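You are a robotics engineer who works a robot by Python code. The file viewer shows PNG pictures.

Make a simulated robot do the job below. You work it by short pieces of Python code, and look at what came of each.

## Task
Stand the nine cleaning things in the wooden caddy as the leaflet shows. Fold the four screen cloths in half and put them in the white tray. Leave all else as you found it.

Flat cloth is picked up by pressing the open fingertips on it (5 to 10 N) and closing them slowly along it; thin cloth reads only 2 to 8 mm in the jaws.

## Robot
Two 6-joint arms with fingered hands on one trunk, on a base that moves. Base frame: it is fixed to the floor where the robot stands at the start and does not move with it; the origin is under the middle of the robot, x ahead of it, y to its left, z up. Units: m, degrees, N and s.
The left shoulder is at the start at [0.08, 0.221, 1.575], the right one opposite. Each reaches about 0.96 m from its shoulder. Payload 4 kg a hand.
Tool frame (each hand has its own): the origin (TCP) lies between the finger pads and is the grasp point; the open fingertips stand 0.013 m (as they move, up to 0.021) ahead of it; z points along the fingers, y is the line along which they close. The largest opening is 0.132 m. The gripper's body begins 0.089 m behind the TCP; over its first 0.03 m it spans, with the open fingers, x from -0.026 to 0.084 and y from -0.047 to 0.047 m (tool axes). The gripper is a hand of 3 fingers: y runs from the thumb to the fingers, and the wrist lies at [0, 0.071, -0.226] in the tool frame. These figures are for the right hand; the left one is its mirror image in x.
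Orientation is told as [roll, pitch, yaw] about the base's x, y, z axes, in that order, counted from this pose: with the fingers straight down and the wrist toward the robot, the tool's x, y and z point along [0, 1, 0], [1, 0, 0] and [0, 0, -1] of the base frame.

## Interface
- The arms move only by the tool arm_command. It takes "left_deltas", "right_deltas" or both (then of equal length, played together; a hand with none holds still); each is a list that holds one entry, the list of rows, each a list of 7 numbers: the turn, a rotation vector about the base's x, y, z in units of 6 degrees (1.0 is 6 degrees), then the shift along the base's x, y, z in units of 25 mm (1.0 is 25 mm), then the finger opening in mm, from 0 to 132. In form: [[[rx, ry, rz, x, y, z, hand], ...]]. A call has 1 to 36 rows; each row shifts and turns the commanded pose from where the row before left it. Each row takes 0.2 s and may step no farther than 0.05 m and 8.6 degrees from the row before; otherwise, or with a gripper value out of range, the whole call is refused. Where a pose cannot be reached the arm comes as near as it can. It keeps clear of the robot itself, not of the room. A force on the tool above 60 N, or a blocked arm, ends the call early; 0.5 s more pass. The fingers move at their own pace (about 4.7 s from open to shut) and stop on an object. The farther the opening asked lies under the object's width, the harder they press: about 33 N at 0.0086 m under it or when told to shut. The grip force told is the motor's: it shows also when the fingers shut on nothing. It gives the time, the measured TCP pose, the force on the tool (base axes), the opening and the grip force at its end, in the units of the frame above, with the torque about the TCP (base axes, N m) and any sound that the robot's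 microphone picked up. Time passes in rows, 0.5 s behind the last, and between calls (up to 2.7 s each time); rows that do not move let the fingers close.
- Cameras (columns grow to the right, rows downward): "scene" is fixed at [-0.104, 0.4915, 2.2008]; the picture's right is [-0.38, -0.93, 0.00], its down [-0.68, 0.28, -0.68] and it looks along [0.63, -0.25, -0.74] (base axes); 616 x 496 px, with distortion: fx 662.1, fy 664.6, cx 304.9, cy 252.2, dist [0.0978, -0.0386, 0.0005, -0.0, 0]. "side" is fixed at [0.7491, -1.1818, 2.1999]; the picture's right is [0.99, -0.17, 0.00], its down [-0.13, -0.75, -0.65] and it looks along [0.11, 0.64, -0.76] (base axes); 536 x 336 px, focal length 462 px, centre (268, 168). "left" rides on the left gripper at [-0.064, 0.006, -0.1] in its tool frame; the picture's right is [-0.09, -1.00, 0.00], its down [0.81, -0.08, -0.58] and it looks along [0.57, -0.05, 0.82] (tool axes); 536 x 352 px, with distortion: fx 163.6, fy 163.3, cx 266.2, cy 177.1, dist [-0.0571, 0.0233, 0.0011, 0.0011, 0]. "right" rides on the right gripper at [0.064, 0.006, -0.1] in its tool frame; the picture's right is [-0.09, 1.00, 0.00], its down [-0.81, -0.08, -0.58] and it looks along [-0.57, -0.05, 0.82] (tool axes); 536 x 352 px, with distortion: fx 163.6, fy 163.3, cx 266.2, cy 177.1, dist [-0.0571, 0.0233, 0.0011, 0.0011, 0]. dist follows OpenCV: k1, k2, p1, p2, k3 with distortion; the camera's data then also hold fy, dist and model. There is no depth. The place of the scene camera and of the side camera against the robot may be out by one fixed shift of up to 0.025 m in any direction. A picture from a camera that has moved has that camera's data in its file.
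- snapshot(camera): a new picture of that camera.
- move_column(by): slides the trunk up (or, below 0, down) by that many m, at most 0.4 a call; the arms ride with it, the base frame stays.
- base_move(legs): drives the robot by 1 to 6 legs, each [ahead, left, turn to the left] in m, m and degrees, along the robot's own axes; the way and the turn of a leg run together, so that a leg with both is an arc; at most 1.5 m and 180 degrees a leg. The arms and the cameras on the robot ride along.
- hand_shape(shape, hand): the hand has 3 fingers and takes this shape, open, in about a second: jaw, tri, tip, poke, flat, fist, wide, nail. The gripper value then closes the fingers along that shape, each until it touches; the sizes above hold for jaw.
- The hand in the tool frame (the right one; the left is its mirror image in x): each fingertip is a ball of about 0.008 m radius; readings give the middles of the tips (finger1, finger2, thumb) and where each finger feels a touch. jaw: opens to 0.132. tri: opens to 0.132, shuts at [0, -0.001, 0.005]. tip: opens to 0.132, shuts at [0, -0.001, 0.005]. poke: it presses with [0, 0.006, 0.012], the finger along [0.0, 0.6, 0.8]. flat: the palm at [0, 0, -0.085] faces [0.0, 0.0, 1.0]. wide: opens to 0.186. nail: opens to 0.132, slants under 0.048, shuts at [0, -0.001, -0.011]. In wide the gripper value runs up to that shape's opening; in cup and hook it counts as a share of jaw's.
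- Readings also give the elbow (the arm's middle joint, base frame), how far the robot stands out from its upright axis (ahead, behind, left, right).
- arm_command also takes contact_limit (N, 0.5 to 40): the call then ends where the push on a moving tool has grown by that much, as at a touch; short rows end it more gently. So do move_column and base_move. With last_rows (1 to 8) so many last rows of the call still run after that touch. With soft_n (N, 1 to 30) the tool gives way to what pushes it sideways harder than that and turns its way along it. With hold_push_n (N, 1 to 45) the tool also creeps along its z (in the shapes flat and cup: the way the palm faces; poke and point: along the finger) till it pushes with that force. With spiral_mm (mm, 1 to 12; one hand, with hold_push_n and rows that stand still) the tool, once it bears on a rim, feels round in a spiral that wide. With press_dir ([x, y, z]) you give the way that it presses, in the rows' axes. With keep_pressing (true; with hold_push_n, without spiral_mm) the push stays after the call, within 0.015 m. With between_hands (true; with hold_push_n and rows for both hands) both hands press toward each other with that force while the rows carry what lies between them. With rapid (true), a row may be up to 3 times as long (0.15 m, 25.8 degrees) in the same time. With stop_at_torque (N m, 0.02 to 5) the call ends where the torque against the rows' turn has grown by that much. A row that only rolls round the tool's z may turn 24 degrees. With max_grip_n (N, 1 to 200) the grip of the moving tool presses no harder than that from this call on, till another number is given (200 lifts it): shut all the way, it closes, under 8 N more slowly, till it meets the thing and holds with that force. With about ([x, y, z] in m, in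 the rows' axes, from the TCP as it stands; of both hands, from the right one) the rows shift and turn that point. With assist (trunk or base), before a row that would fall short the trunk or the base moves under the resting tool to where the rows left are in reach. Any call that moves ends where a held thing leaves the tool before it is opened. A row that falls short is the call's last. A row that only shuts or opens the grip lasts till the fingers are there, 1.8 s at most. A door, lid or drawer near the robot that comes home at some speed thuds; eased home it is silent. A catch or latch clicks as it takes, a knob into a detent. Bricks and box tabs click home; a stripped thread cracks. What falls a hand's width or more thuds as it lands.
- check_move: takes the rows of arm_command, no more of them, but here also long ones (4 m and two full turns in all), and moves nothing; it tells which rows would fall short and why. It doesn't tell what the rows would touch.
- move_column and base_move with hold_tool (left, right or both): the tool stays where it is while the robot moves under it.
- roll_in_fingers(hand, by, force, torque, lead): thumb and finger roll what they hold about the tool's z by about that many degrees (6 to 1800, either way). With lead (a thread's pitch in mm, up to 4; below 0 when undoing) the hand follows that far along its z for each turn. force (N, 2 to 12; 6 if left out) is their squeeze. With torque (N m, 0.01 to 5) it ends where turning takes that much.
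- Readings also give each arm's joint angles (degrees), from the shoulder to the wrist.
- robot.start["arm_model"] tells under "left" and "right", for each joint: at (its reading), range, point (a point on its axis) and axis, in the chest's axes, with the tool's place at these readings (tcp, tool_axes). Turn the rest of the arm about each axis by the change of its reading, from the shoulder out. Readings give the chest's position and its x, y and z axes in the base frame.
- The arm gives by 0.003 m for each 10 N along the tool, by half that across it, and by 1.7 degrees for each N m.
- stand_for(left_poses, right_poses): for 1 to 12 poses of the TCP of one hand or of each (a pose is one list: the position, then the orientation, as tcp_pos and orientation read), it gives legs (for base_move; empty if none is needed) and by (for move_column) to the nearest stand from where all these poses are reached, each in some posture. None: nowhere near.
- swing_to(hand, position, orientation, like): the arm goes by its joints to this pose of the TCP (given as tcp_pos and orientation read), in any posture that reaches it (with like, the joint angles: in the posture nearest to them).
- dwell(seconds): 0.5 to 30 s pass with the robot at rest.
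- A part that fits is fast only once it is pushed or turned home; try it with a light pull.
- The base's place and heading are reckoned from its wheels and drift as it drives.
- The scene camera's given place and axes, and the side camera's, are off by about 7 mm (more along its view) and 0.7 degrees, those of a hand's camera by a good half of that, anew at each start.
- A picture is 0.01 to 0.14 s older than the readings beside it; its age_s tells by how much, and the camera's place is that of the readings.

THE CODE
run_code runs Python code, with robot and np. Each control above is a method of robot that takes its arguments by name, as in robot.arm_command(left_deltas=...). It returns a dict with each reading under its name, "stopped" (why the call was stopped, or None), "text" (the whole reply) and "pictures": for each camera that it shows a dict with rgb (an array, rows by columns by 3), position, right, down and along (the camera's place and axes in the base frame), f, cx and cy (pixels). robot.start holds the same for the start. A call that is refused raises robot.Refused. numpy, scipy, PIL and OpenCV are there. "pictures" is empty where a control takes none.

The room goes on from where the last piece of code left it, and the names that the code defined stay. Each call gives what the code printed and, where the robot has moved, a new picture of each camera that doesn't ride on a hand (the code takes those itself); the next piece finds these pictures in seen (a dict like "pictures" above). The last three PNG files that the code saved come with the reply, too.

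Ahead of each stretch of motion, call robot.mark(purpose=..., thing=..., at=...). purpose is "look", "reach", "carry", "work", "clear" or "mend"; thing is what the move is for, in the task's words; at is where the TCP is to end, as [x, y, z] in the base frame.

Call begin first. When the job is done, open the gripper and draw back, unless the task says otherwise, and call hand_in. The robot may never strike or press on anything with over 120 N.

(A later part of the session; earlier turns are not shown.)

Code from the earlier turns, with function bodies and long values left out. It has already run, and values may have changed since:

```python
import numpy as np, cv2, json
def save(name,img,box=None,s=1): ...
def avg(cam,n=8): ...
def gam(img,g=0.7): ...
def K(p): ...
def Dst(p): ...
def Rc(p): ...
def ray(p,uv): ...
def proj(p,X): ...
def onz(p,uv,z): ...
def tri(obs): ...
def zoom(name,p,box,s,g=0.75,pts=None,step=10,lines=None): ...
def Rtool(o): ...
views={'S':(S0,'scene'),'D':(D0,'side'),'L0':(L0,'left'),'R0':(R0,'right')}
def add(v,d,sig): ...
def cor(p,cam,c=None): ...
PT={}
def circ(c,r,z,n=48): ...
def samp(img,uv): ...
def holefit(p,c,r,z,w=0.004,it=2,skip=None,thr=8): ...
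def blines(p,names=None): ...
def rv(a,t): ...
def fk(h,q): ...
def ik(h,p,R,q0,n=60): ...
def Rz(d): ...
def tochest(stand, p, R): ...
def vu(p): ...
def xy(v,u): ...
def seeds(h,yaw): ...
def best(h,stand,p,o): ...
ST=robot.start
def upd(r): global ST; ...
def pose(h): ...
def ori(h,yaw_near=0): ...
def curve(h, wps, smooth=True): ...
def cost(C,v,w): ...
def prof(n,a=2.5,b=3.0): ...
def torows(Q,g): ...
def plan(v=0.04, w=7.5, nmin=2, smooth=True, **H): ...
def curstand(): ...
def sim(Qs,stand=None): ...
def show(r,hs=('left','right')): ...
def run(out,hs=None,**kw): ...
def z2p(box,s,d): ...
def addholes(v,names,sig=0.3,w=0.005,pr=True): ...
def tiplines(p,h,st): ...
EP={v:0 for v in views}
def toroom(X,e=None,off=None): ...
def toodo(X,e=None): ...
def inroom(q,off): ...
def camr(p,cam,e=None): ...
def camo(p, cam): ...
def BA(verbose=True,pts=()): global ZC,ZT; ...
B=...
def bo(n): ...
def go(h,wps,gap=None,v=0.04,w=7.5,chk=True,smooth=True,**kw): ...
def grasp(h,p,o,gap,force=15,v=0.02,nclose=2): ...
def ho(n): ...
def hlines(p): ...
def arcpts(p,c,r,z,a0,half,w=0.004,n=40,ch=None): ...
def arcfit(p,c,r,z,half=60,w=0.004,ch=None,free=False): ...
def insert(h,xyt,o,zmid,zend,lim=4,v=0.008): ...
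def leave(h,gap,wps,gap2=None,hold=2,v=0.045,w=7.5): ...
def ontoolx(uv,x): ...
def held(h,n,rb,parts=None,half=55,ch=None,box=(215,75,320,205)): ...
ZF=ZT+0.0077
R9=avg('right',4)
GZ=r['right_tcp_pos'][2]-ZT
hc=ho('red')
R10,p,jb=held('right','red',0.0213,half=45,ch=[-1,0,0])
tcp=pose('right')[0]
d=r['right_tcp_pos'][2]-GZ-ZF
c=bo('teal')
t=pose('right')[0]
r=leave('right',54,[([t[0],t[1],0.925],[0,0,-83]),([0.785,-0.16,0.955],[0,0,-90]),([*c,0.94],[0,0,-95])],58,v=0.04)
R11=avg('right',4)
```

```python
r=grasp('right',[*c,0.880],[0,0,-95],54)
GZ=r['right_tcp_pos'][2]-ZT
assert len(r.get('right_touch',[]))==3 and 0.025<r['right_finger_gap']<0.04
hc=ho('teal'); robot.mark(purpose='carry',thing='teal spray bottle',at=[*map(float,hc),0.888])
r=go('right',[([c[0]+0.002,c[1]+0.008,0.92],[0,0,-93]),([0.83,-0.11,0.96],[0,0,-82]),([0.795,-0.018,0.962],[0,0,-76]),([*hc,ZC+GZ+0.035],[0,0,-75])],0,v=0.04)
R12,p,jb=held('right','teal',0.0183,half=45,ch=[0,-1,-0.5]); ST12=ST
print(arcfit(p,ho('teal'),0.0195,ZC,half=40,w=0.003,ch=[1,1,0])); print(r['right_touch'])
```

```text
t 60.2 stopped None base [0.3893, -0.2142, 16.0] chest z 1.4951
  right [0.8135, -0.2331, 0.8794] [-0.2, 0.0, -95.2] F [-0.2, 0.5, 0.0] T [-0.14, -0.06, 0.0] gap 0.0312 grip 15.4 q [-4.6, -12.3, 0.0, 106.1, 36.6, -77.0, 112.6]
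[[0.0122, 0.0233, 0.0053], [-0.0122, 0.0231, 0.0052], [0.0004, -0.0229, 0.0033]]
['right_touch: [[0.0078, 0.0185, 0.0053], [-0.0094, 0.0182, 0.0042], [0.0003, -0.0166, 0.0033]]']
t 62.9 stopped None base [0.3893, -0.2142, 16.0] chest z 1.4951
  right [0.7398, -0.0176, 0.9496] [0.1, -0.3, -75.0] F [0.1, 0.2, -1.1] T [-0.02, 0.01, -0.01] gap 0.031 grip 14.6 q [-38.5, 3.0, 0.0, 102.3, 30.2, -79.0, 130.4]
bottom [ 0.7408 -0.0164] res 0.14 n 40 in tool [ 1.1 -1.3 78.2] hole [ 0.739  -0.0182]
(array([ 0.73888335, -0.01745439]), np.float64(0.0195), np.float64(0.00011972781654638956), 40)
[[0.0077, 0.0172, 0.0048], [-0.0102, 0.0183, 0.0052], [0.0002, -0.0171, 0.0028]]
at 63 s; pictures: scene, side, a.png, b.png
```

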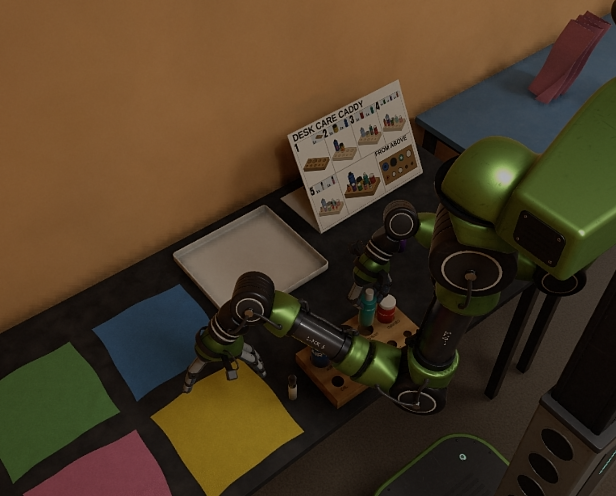

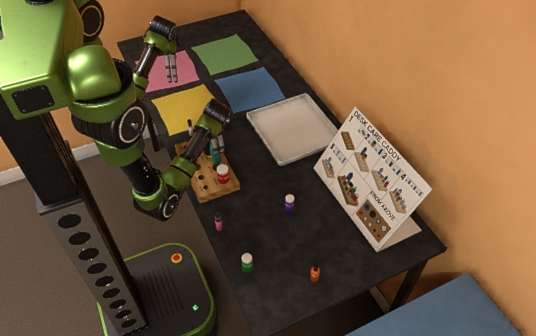

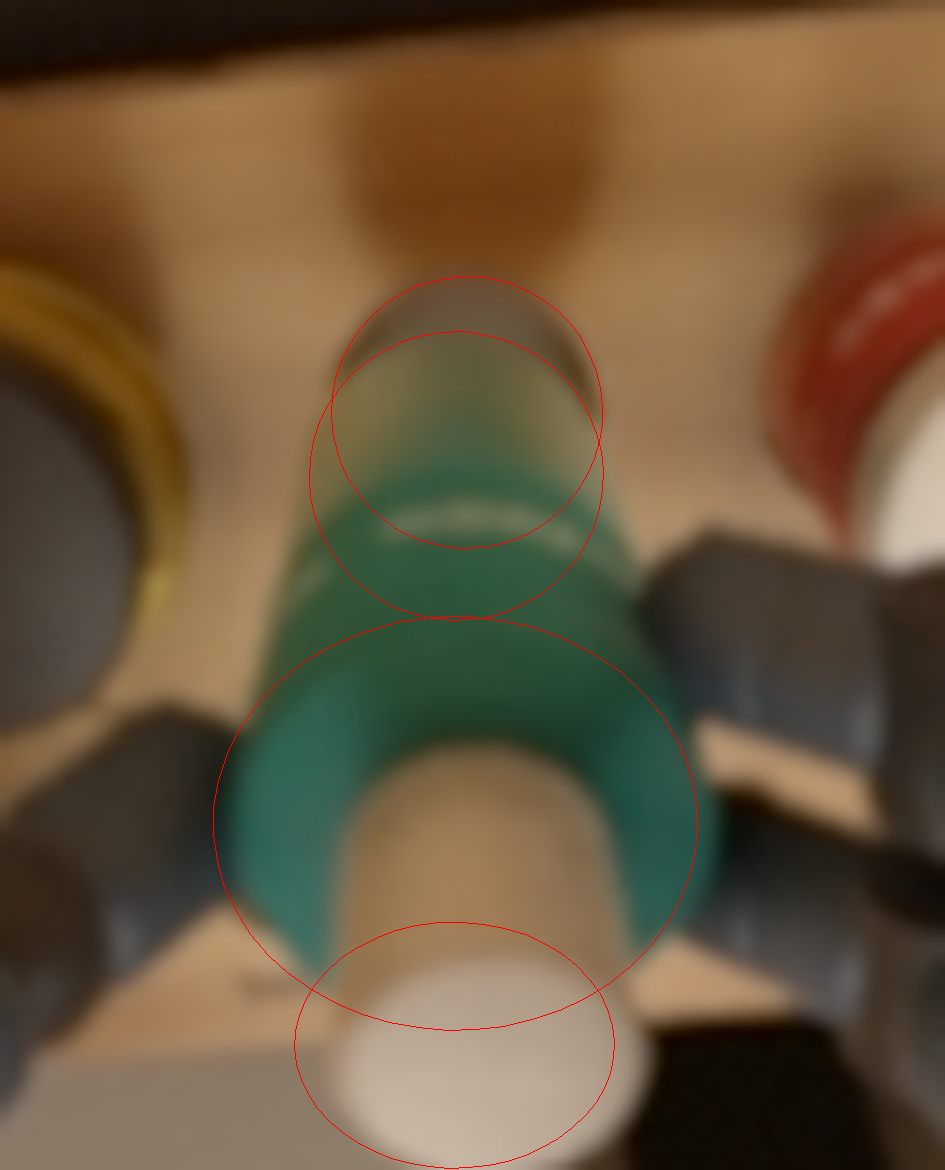

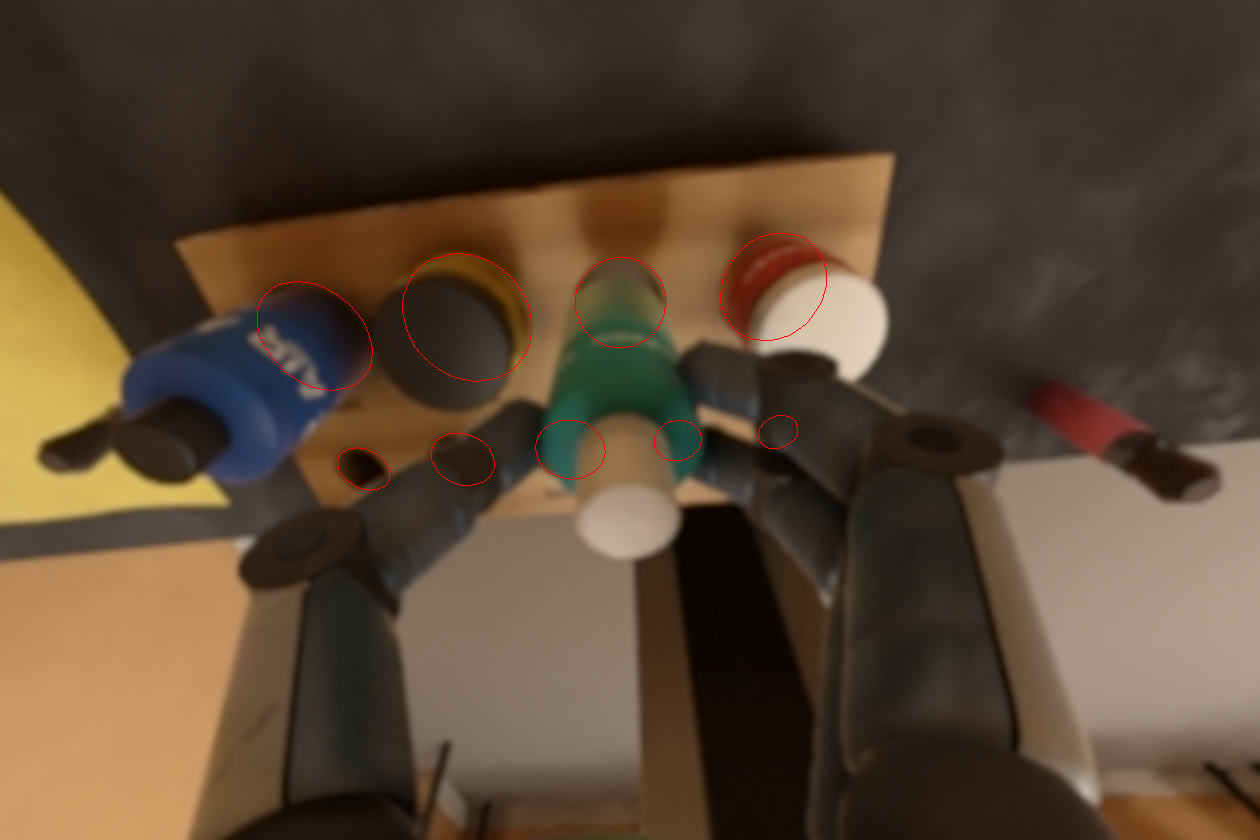

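```python
tcp=pose('right')[0]
r=insert('right',tcp[:2]+[-0.0013,-0.0008],[0,0,-75],ZC+GZ+0.014,ZF+GZ-0.004)
d=r['right_tcp_pos'][2]-GZ-ZF; print('above floor',d); assert abs(d)<0.003
c=bo('green'); t=pose('right')[0]
robot.mark(purpose='reach',thing='green wipes jar',at=[*map(float,c),0.857])
r=leave('right',43,[([t[0],t[1],0.94],[0,0,-75]),([0.77,-0.13,0.962],[0,0,-88]),([0.80,-0.33,0.94],[0,0,-108]),([*c,0.903],[0,0,-115])],56,v=0.045)
R13=avg('right',4); ST13=ST
zoom('a.png',R13,(130,20,430,280),4,step=10,g=.7,lines=blines(camr(R13,'right'),['green','pink']))
```

```text
t 66.5 stopped stopped in row 11 (right hand): the force on the tool changed by as much as was asked; the commanded pose now lies on the row's line, as far along as the tool got base [0.3893, -0.2142, 16.0] chest z 1.4951
  right [0.7387, -0.0186, 0.8874] [-0.1, 0.3, -75.0] F [-0.6, 0.8, 0.7] T [-0.14, -0.04, 0.0] gap 0.031 grip 14.6 q [-38.2, 2.0, 0.0, 92.9, 32.4, -70.1, 124.6]
['right_touch: [[0.0088, 0.018, 0.0049], [-0.01, 0.0186, 0.0051], [-0.0001, -0.0173, 0.0036]]']
above floor 0.00029999999999996696
t 71.2 stopped None base [0.3893, -0.2142, 16.0] chest z 1.4951
  right [0.7984, -0.4456, 0.9031] [0.2, 0.0, -114.7] F [-0.3, 1.5, -0.1] T [-0.26, -0.05, -0.04] gap 0.0554 grip 0.1 q [38.4, -18.3, 0.0, 114.9, 40.1, -93.5, 95.8]
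at 71 s; pictures: scene, side, a.png
```

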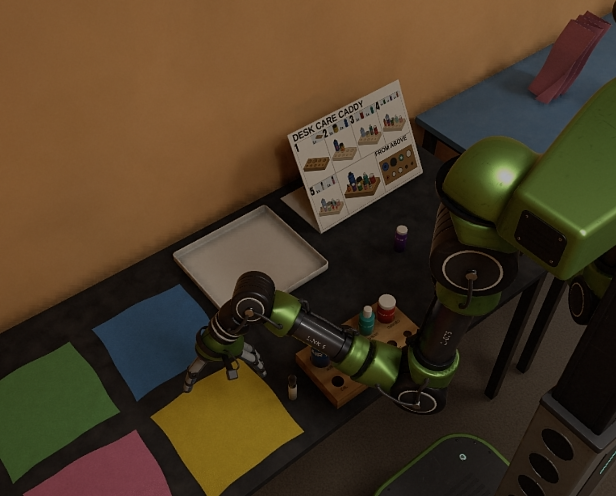

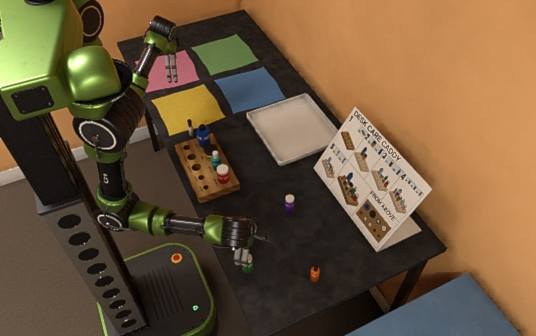

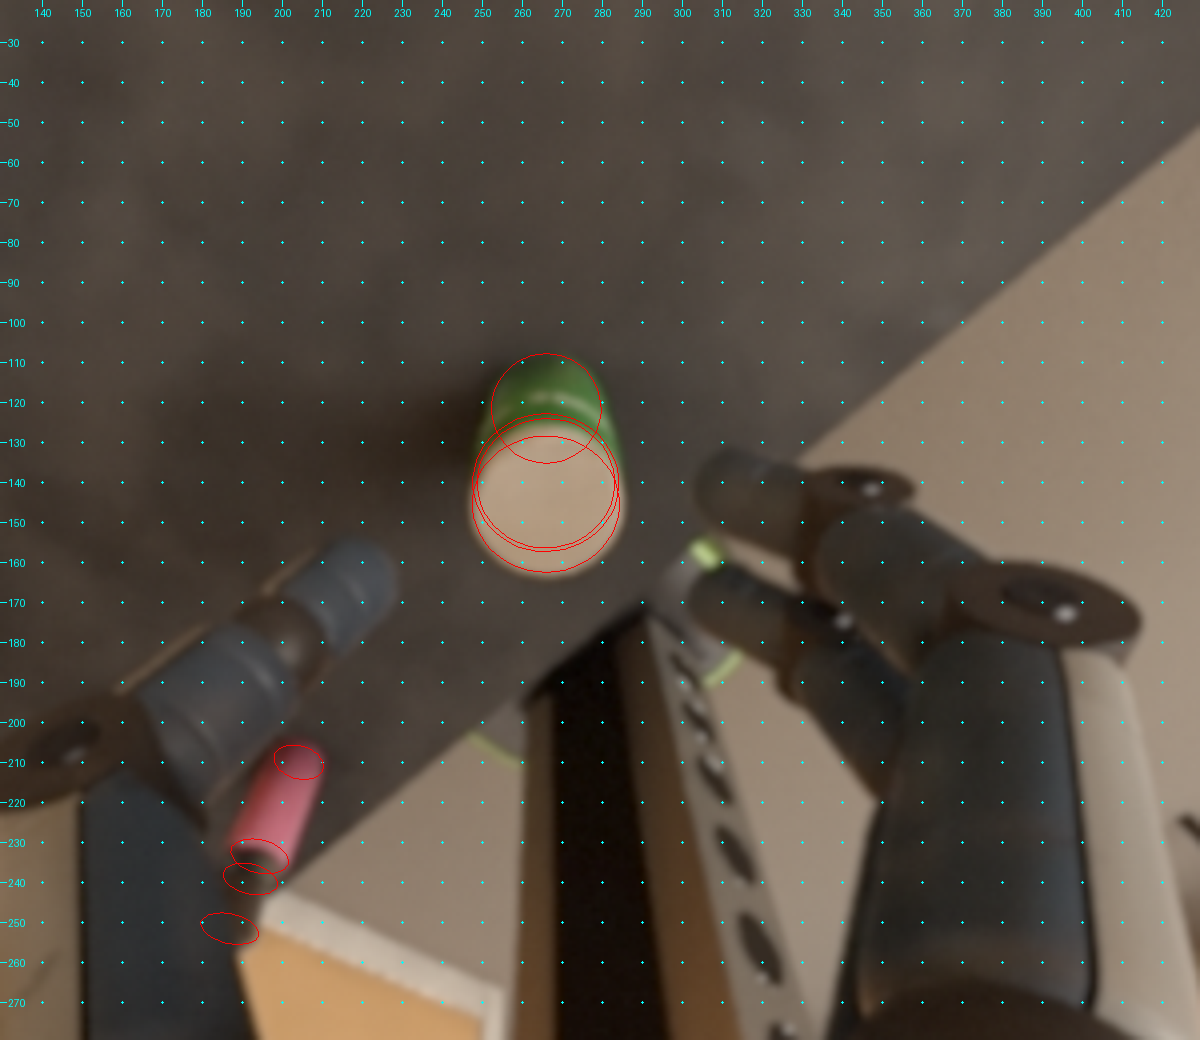

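```python
r=grasp('right',[*c,0.858],[0,0,-115],50)
GZ=r['right_tcp_pos'][2]-ZT
assert len(r.get('right_touch',[]))==3 and 0.02<r['right_finger_gap']<0.036
hc=ho('green'); robot.mark(purpose='carry',thing='green wipes jar',at=[*map(float,hc),0.866])
r=go('right',[([c[0],c[1]+0.01,0.905],[0,0,-114]),([0.772,-0.28,0.965],[0,0,-101]),([0.69,-0.10,0.96],[0,0,-83]),([*hc,ZC+GZ+0.035],[0,0,-76])],0,v=0.045)
R14,p,jb=held('right','green',0.0168,half=45,ch=[0,-1,0]); ST14=ST
print(arcfit(p,ho('green'),0.018,ZC,half=40,w=0.003,ch=[1,1,0])); print(r['right_touch'])
```

```text
t 74.1 stopped None base [0.3893, -0.2142, 16.0] chest z 1.4951
  right [0.7983, -0.4451, 0.8577] [0.2, -0.1, -115.2] F [-0.1, 0.8, 0.8] T [-0.16, -0.01, -0.01] gap 0.0286 grip 15.3 q [38.3, -17.9, 0.0, 107.1, 40.0, -87.4, 91.4]
[[0.0129, 0.0218, 0.0053], [-0.0115, 0.0204, 0.0041], [0.0, -0.0224, 0.003]]
['right_touch: [[0.0093, 0.0169, 0.0049], [-0.008, 0.016, 0.0042], [0.0009, -0.016, 0.0027]]']
t 77.8 stopped None base [0.3893, -0.2142, 16.0] chest z 1.4951
  right [0.66, -0.0044, 0.9278] [-0.2, 0.0, -75.9] F [-0.3, -0.1, -0.2] T [-0.03, -0.04, 0.02] gap 0.0281 grip 15.3 q [-49.6, -1.8, 0.0, 104.0, 25.2, -70.7, 139.9]
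bottom [ 0.6609 -0.0035] res 0.22 n 40 in tool [ 1.3 -0.6 56.5] hole [ 0.6601 -0.0054]
(array([ 0.65950162, -0.00439555]), np.float64(0.018), np.float64(0.00013340397902869734), 40)
[[0.0092, 0.0179, 0.0053], [-0.0096, 0.0157, 0.0053], [0.0022, -0.0165, 0.0024]]
at 78 s; pictures: scene, side, a.png, b.png
```

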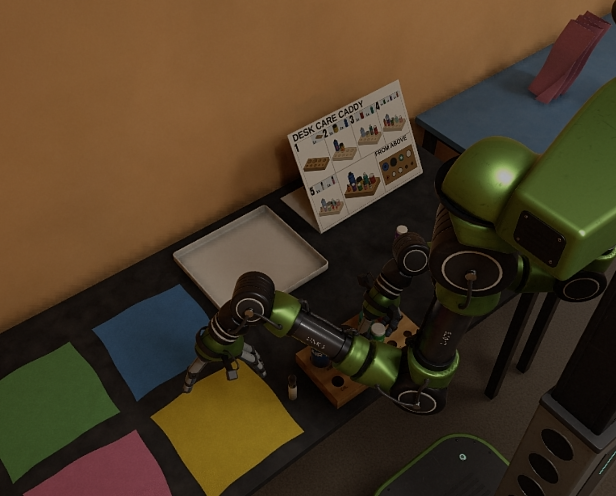

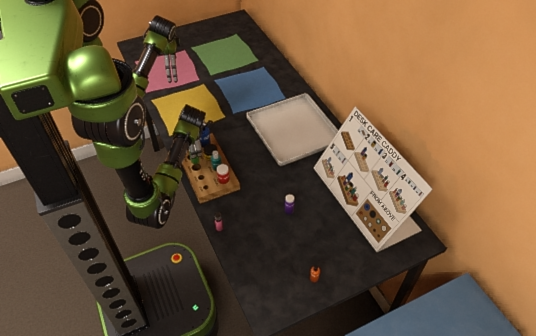

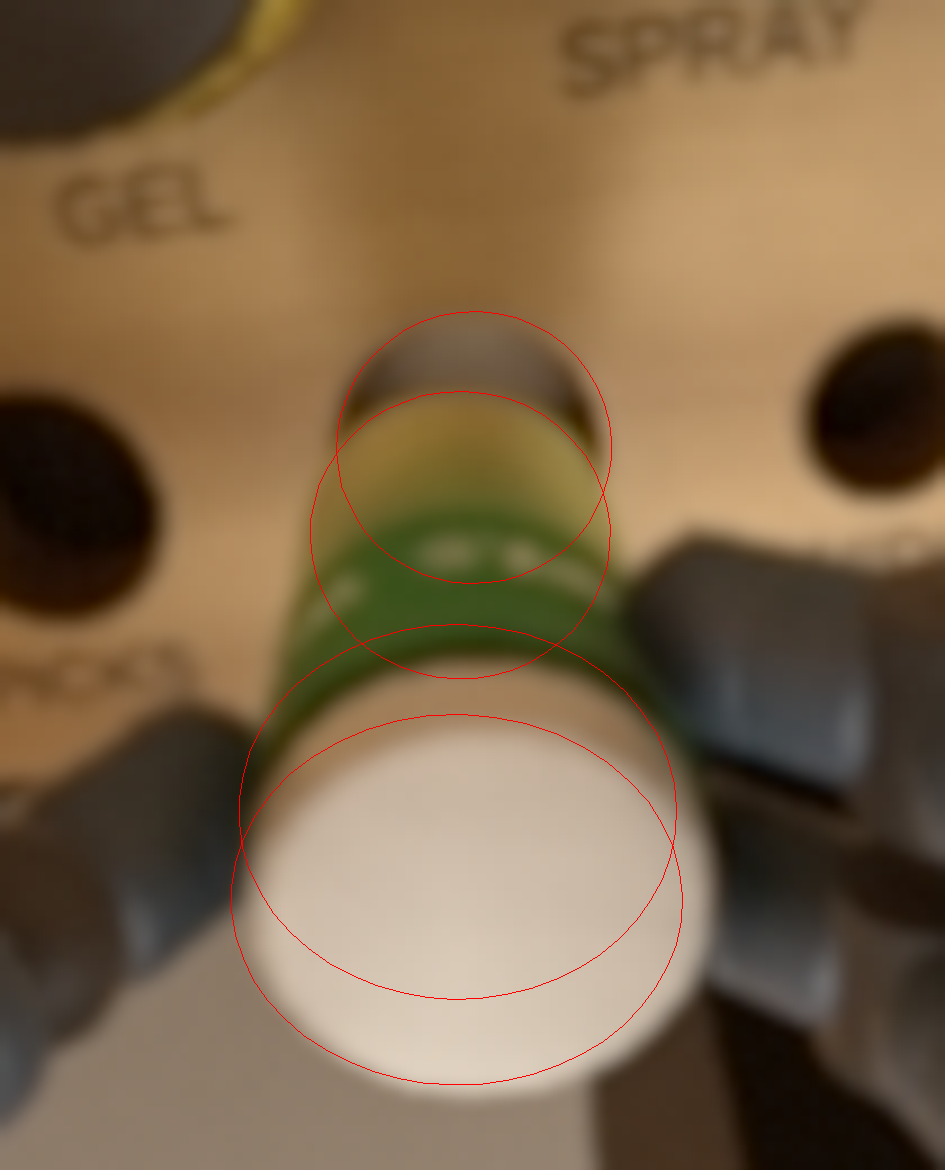

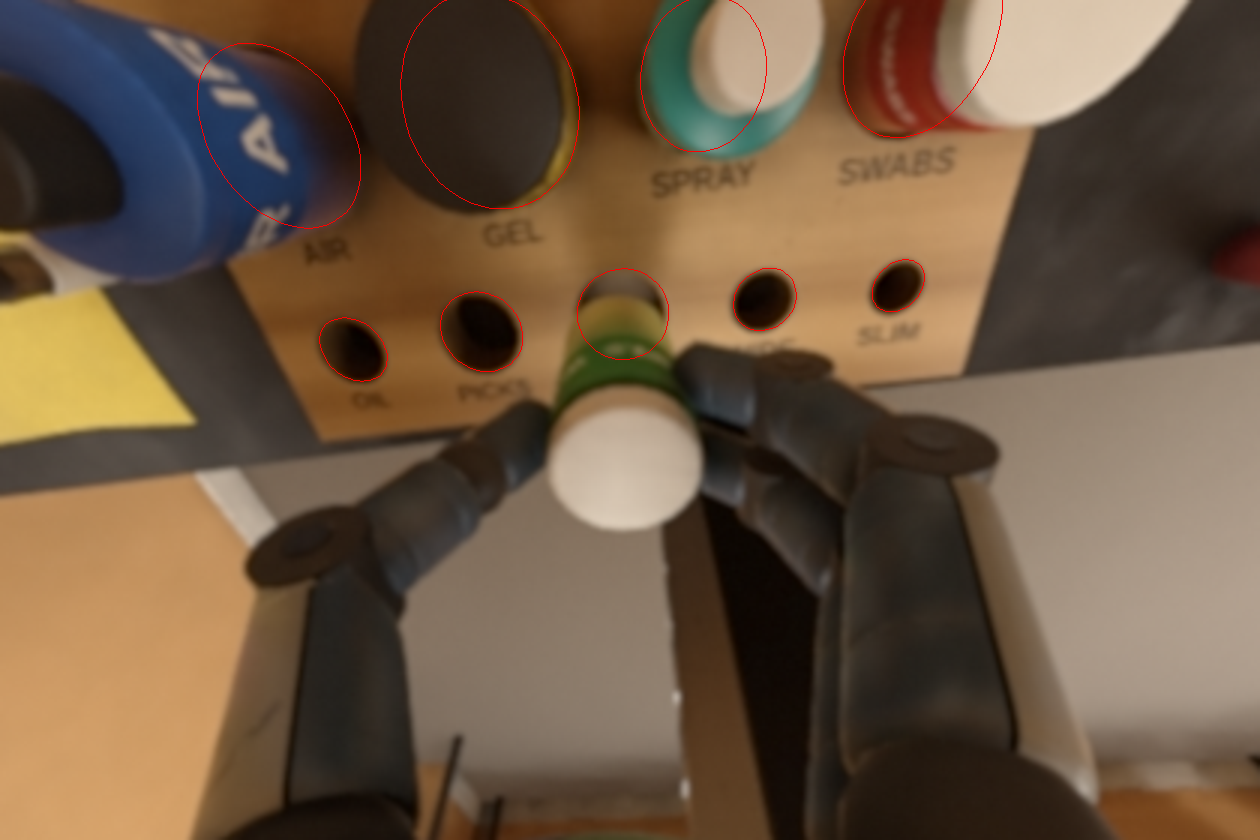

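```python
views['R14']=(R14,'right'); EP['R14']=1; addholes('R14',['orange','purple','pink','white'],w=0.003,sig=0.2)
tcp=pose('right')[0]
r=insert('right',tcp[:2]+[-0.0008,-0.0009],[0,0,-76],ZC+GZ+0.014,ZF+GZ-0.004)
d=r['right_tcp_pos'][2]-GZ-ZF; print('above floor',d); assert abs(d)<0.003
c=bo('orange'); t=pose('right')[0]
robot.mark(purpose='reach',thing='orange oil bottle',at=[*map(float,c),0.855])
r=leave('right',44,[([t[0],t[1],0.915],[0,0,-76]),([0.70,-0.10,0.955],[0,0,-84]),([0.92,-0.40,0.945],[0,0,-102]),([*c,0.905],[0,0,-106])],48,v=0.048)
R15=avg('right',4); ST15=ST
zoom('a.png',R15,(170,60,370,240),6,step=10,g=.7,lines=blines(camr(R15,'right'),['orange']))
BA(verbose=False,pts=['h_orange','h_purple','h_pink','h_white','orange','purple'])
```

```text
R14 orange [-5.9  2.2] dia 27.4 res 0.08 n 72
R14 pink [-4.6  2.2] dia 23.5 res 0.05 n 72
R14 white [-4.2  1.8] dia 19.7 res 0.10 n 72
t 81.4 stopped stopped in row 11 (right hand): the force on the tool changed by as much as was asked; the commanded pose now lies on the row's line, as far along as the tool got base [0.3893, -0.2142, 16.0] chest z 1.495
  right [0.6593, -0.0057, 0.8652] [-0.1, 0.2, -75.8] F [-0.4, 1.0, 1.1] T [-0.13, -0.03, 0.0] gap 0.0269 grip 14.6 q [-49.6, -2.3, 0.0, 94.0, 27.5, -61.2, 134.6]
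['right_touch: [[0.009, 0.0165, 0.0054], [-0.0092, 0.014, 0.0051], [0.0005, -0.0169, 0.0046]]']
above floor -0.000200000000000089
t 86.6 stopped None base [0.3893, -0.2142, 16.0] chest z 1.4951
  right [1.008, -0.5156, 0.9051] [0.2, -0.2, -106.0] F [0.0, 1.5, -0.1] T [-0.23, 0.01, -0.04] gap 0.0468 grip 0.0 q [36.5, 17.6, 0.0, 75.9, 39.9, -95.4, 88.6]
h_orange [0.629  0.1044 0.8361]
h_purple [0.6443 0.0505 0.8361]
h_pink [ 0.6747 -0.0588  0.8361]
h_white [ 0.6886 -0.1087  0.8361]
orange [ 1.0081 -0.5145  0.8787]
purple [ 0.9799 -0.2384  0.8794]
at 87 s; pictures: scene, side, a.png
```

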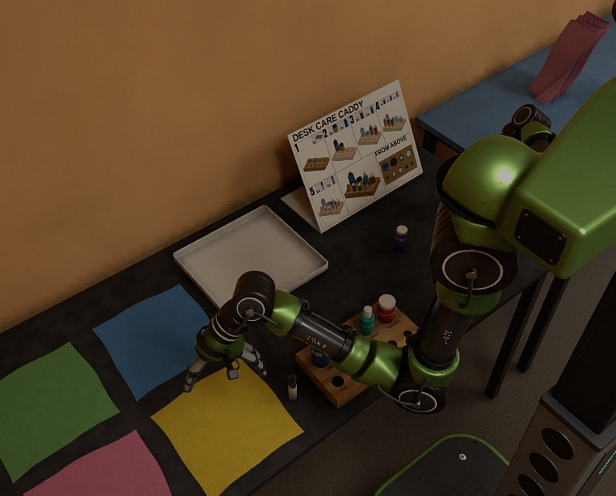

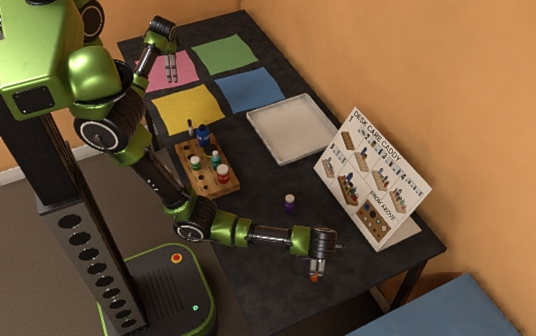

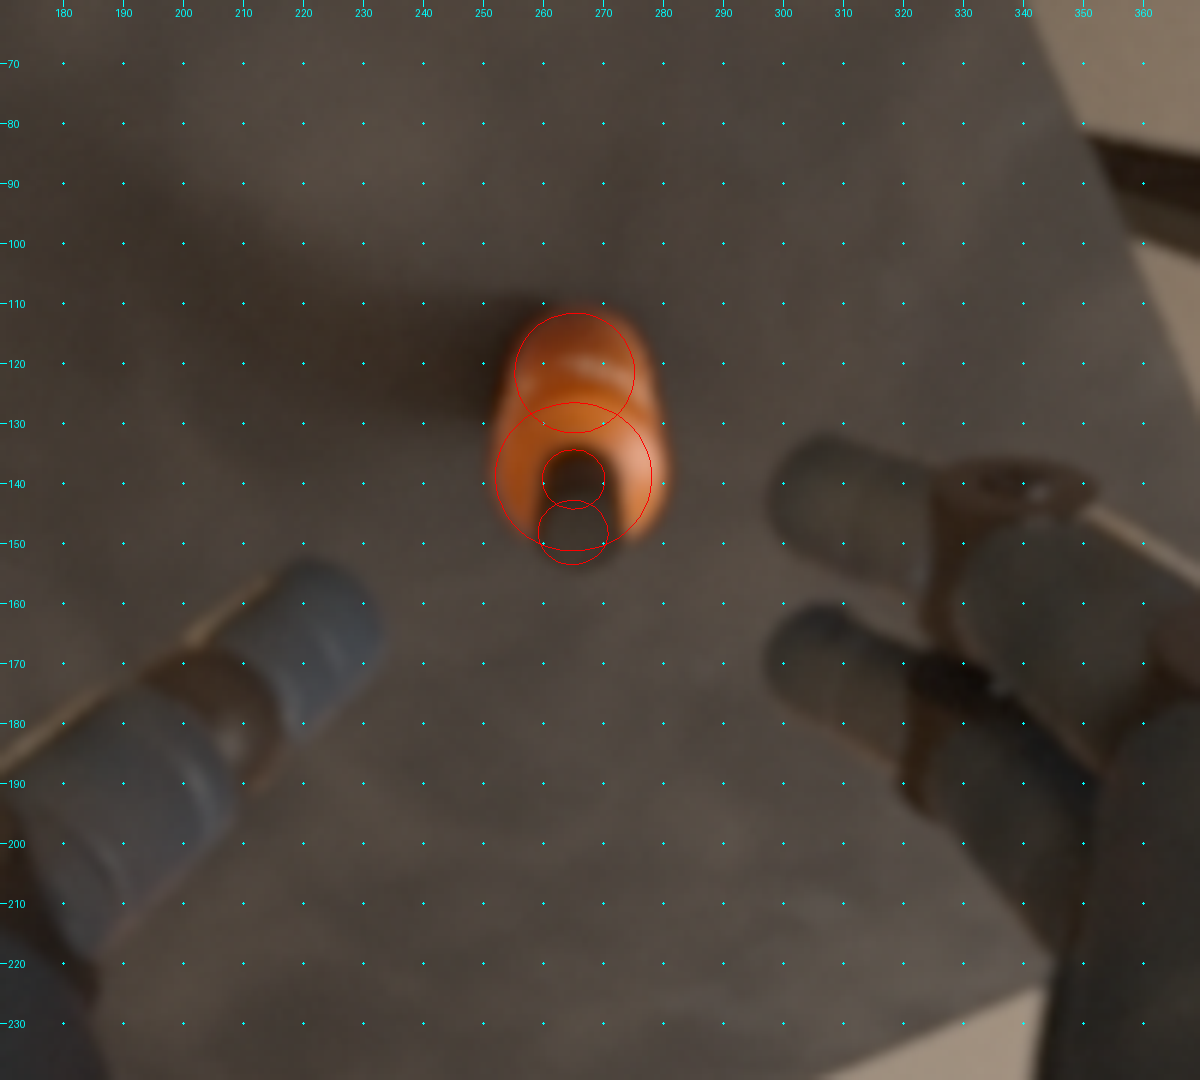

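```python
c=np.array([1.0077,-0.5152])
r=grasp('right',[*c,0.855],[0,0,-106],42)
GZ=r['right_tcp_pos'][2]-ZT
assert len(r.get('right_touch',[]))==3 and 0.012<r['right_finger_gap']<0.028
hc=ho('orange'); robot.mark(purpose='carry',thing='orange oil bottle',at=[*map(float,hc),0.863])
r=go('right',[([c[0]-0.006,c[1]+0.008,0.895],[0,0,-106]),([0.82,-0.27,0.96],[0,0,-96]),([0.685,-0.09,0.968],[0,0,-79]),([0.642,0.04,0.962],[0,0,-64]),([*hc,ZC+GZ+0.035],[0,0,-55])],0,v=0.048)
R16,p,jb=held('right','orange',0.0127,half=50,ch=[-1,0,0],box=(225,90,310,195)); ST16=ST
print(arcfit(p,ho('orange'),0.0137,ZC,half=50,w=0.003,ch=[1,1,0])); print(r['right_touch'])
```

```text
t 89.7 stopped None base [0.3893, -0.2142, 16.0] chest z 1.4951
  right [1.0084, -0.5151, 0.8546] [0.0, 0.1, -106.0] F [-0.1, 0.9, 0.1] T [-0.13, -0.01, -0.02] gap 0.0192 grip 15.5 q [36.5, 18.9, 0.0, 65.4, 40.0, -88.5, 82.7]
[[0.012, 0.0202, 0.0055], [-0.0121, 0.0197, 0.0049], [0.0003, -0.0159, 0.0028]]
['right_touch: [[0.0079, 0.0132, 0.0045], [-0.007, 0.0147, 0.0051], [-0.0008, -0.0098, 0.0041]]']
t 94.0 stopped None base [0.3893, -0.2142, 16.0] chest z 1.4951
  right [0.6287, 0.1047, 0.9245] [-0.2, 0.1, -55.2] F [0.5, -0.1, 0.6] T [-0.01, 0.06, 0.0] gap 0.0187 grip 14.9 q [-56.5, 14.8, 0.0, 82.9, 32.3, -73.4, 125.0]
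bottom [0.6308 0.105 ] res 0.05 n 40 in tool [ 2.1  1.  53.3] hole [0.629  0.1044]
(array([0.62913787, 0.10500501]), np.float64(0.0137), np.float64(5.332770473349003e-05), 40)
[[0.0083, 0.013, 0.005], [-0.0084, 0.0142, 0.0046], [-0.0012, -0.0101, 0.0037]]
at 94 s; pictures: scene, side, a.png, b.png
```

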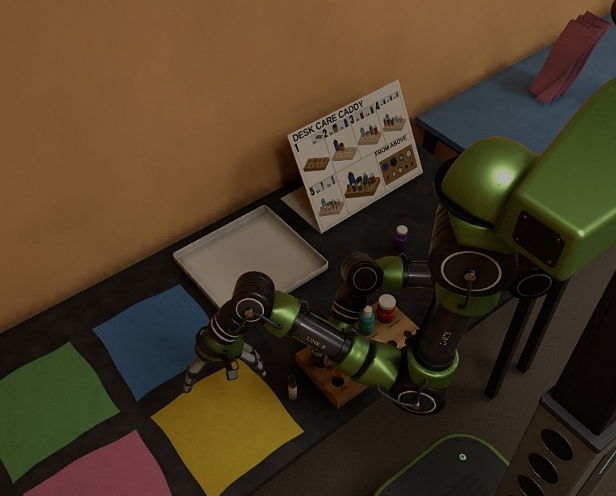

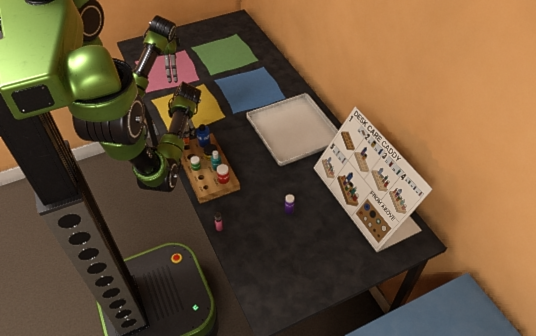

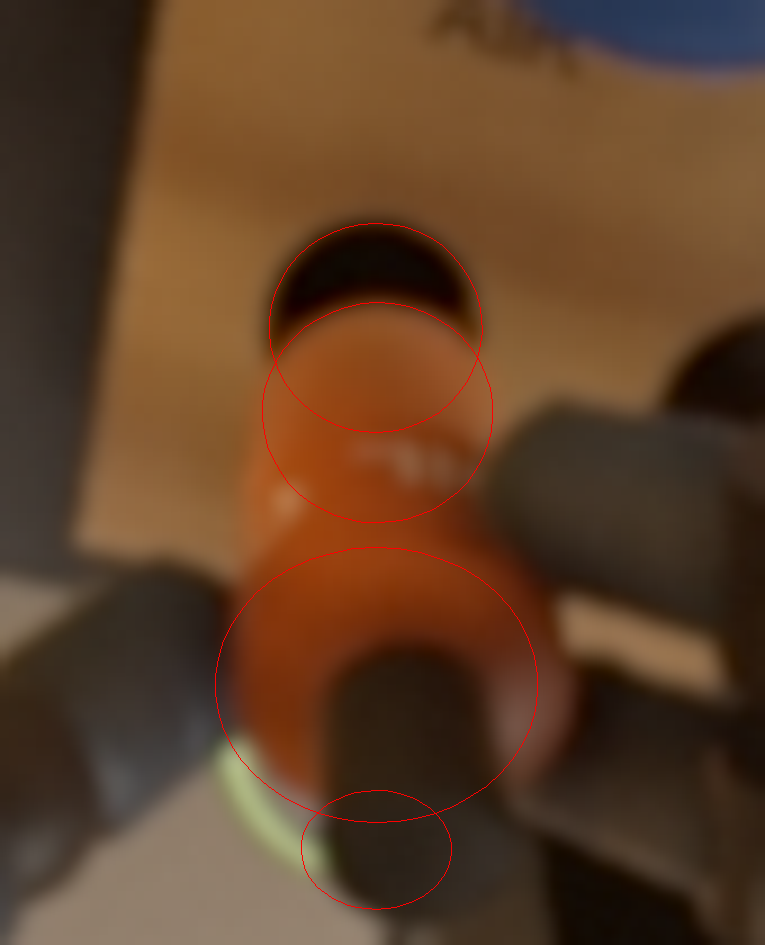

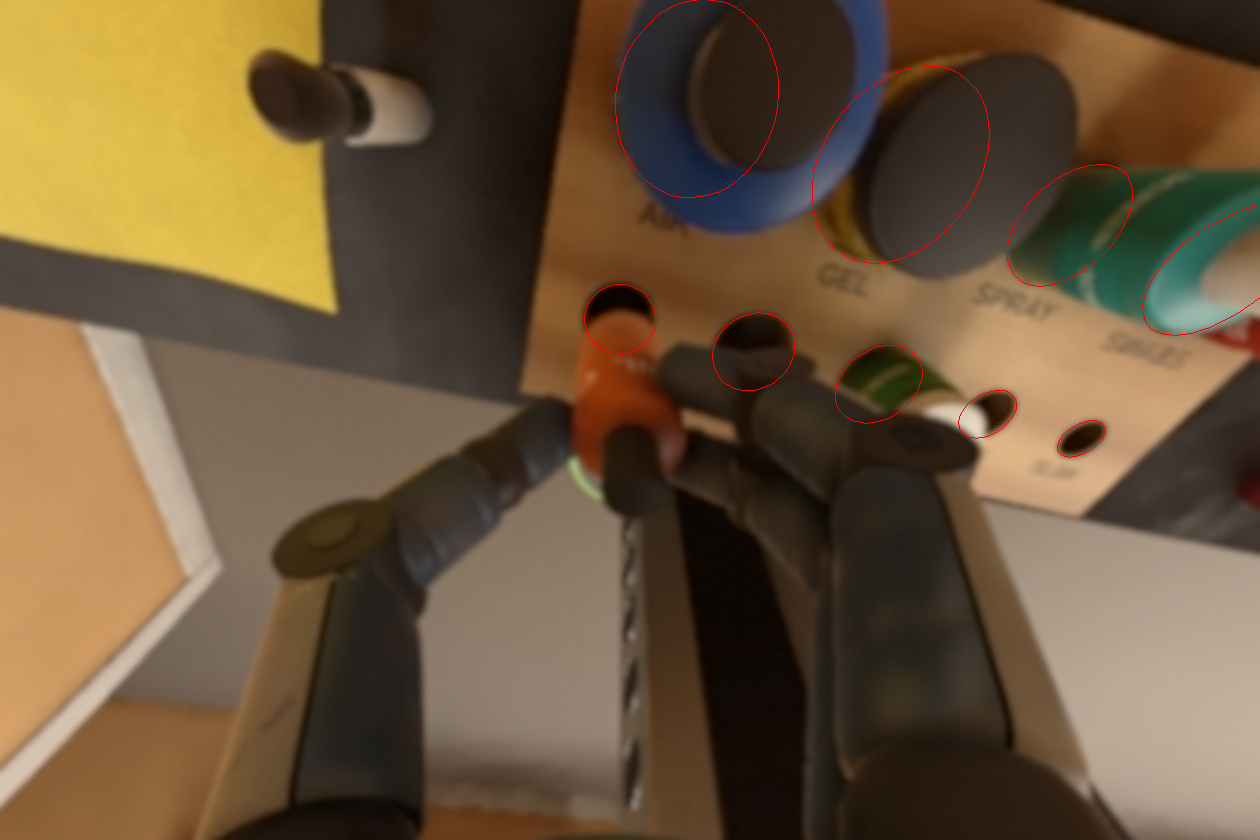

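```python
def aim(btool,hole,o): return np.array(hole)-(Rtool(o)@np.array(btool))[:2]
o=[0,-1.8,-55]; xyt=aim([0.0014,0.001,GZ],[0.6291,0.1048],o); print(xyt)
r=insert('right',xyt,o,ZC+GZ+0.014,ZF+GZ-0.004)
d=r['right_tcp_pos'][2]-GZ-ZF; print('above floor',d); assert abs(d)<0.003
for n in('purple',): B[n][0]=PT[n][:2].copy()
c=bo('purple'); t=pose('right')[0]
robot.mark(purpose='reach',thing='purple picks jar',at=[*map(float,c),0.878])
r=leave('right',36,[([t[0],t[1],0.925],[0,0,-55]),([0.66,0.06,0.972],[0,0,-62]),([0.85,-0.13,0.965],[0,0,-82]),([*c,0.915],[0,0,-90])],50,v=0.045)
R17=avg('right',4); ST17=ST
zoom('a.png',R17,(170,60,370,240),6,step=10,g=.7,lines=blines(camr(R17,'right'),['purple']))
```

```text
[0.62641933 0.10618757]
t 97.7 stopped stopped in row 11 (right hand): the force on the tool changed by as much as was asked; the commanded pose now lies on the row's line, as far along as the tool got base [0.3893, -0.2142, 16.0] chest z 1.4951
  right [0.627, 0.108, 0.8616] [0.1, -1.7, -55.2] F [-0.5, 0.1, 0.5] T [-0.03, -0.06, 0.02] gap 0.019 grip 15.2 q [-57.5, 16.6, 0.0, 70.4, 32.3, -64.4, 120.2]
['right_touch: [[0.008, 0.0132, 0.0044], [-0.0072, 0.0139, 0.005], [-0.0015, -0.0097, 0.004]]']
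above floor -0.0006082059287996211
t 102.6 stopped None base [0.3893, -0.2142, 16.0] chest z 1.4951
  right [0.9799, -0.2398, 0.9148] [-0.2, 0.1, -89.8] F [-0.4, 1.3, -0.2] T [-0.18, -0.03, -0.01] gap 0.0499 grip 0.1 q [3.7, 12.9, 0.0, 84.0, 39.1, -87.7, 103.6]
at 103 s; pictures: scene, side, a.png
```

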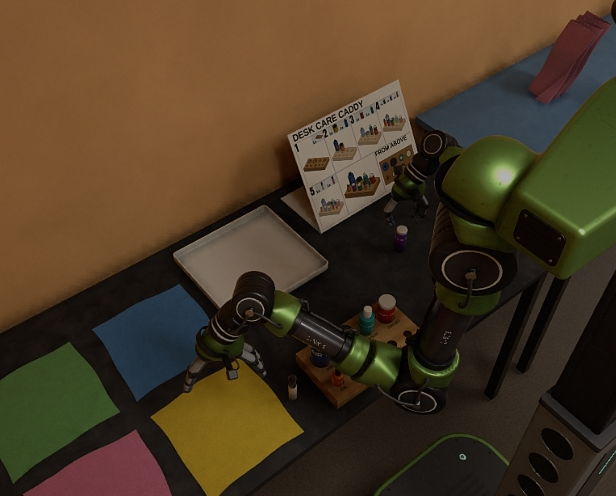

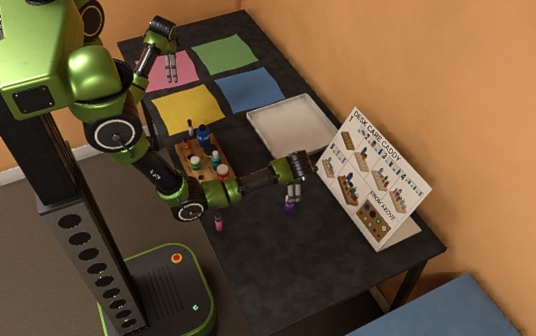

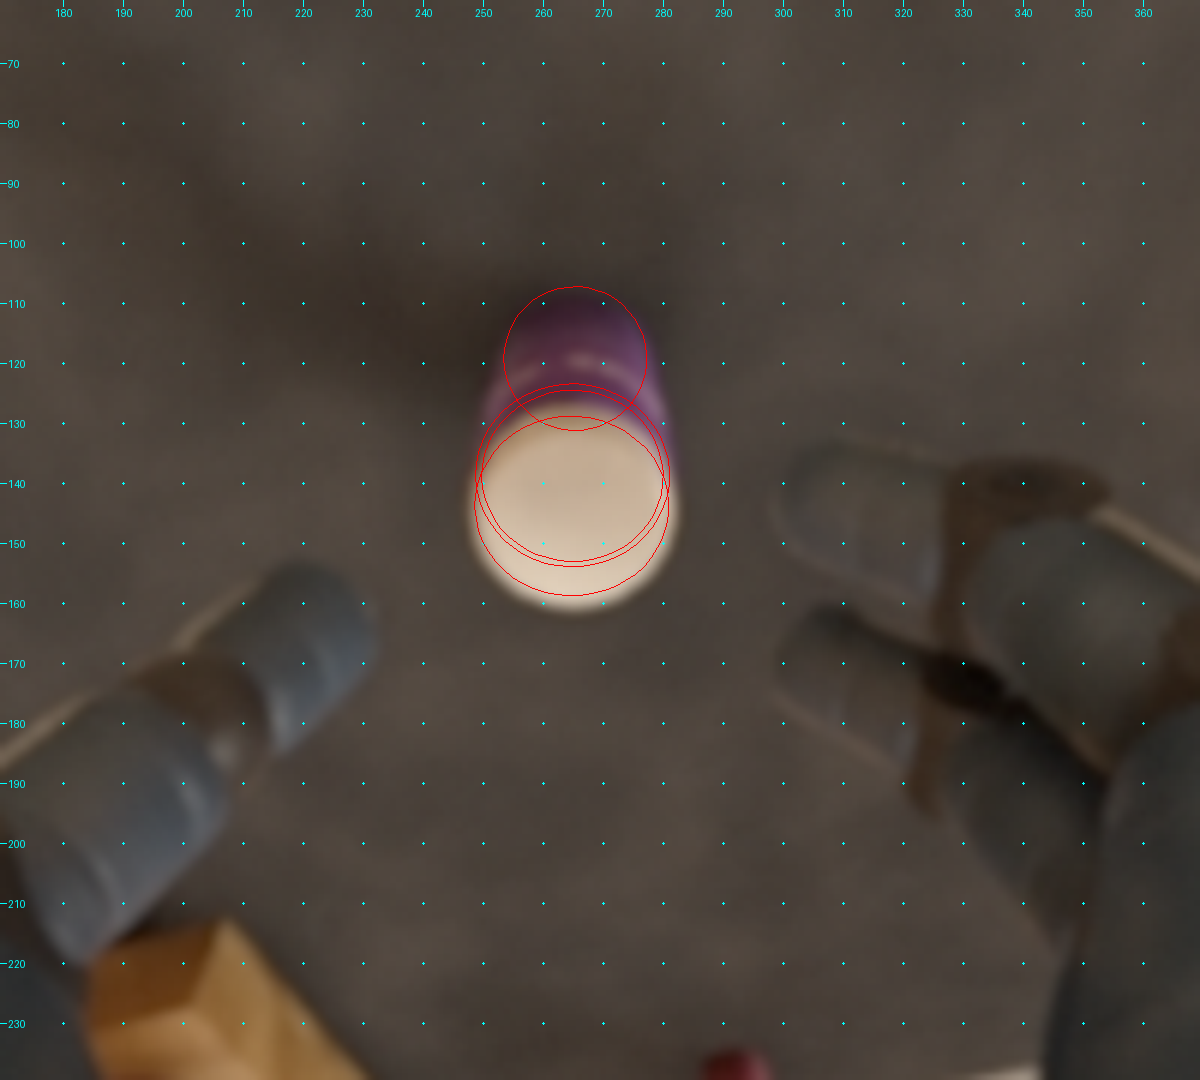

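```python
c=np.array([0.9793,-0.2388])
r=grasp('right',[*c,0.865],[0,0,-90],46)
GZ=r['right_tcp_pos'][2]-ZT
assert len(r.get('right_touch',[]))==3 and 0.018<r['right_finger_gap']<0.033
hc=ho('purple'); robot.mark(purpose='carry',thing='purple picks jar',at=[*map(float,hc),0.873])
r=go('right',[([c[0]-0.006,c[1]+0.01,0.905],[0,0,-89]),([0.87,-0.04,0.98],[0,0,-80]),([0.76,0.045,0.99],[0,0,-76]),([0.67,0.05,0.975],[0,0,-75]),([*hc,ZC+GZ+0.035],[0,0,-75])],0,v=0.045)
R18,p,jb=held('right','purple',0.0153,half=50,ch=[-1,0,-1],box=(225,90,310,205)); ST18=ST
print(arcfit(p,ho('purple'),0.0165,ZC,half=50,w=0.003,ch=[1,1,0])); print(r['right_touch'])
```

```text
t 105.6 stopped None base [0.3893, -0.2142, 16.0] chest z 1.4951
  right [0.9784, -0.2391, 0.865] [0.2, -0.2, -89.8] F [0.1, 1.2, 0.1] T [-0.16, 0.03, 0.02] gap 0.0233 grip 10.9 q [3.5, 13.0, 0.0, 75.5, 39.3, -80.9, 98.3]
[[0.0124, 0.0201, 0.0057], [-0.0124, 0.0203, 0.0066], [-0.0001, -0.0204, 0.0036]]
['right_touch: [[0.0082, 0.0149, 0.0048], [-0.0076, 0.0153, 0.0053], [0.0001, -0.0143, 0.0045]]']
t 109.2 stopped None base [0.3893, -0.2142, 16.0] chest z 1.4951
  right [0.6449, 0.0513, 0.9347] [0.1, -0.2, -75.2] F [0.4, 0.9, -0.2] T [-0.13, 0.08, 0.01] gap 0.0235 grip 13.7 q [-54.8, 5.3, 0.0, 97.0, 22.4, -69.1, 144.1]
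bottom [0.6468 0.053 ] res 0.04 n 40 in tool [ 2.1 -1.4 63.7] hole [0.6443 0.0505]
(array([0.64376089, 0.05123137]), np.float64(0.0165), np.float64(9.058438928208346e-05), 40)
[[0.0073, 0.015, 0.005], [-0.0075, 0.0148, 0.0046], [0.0001, -0.0148, 0.0045]]
at 109 s; pictures: scene, side, a.png, b.png
```

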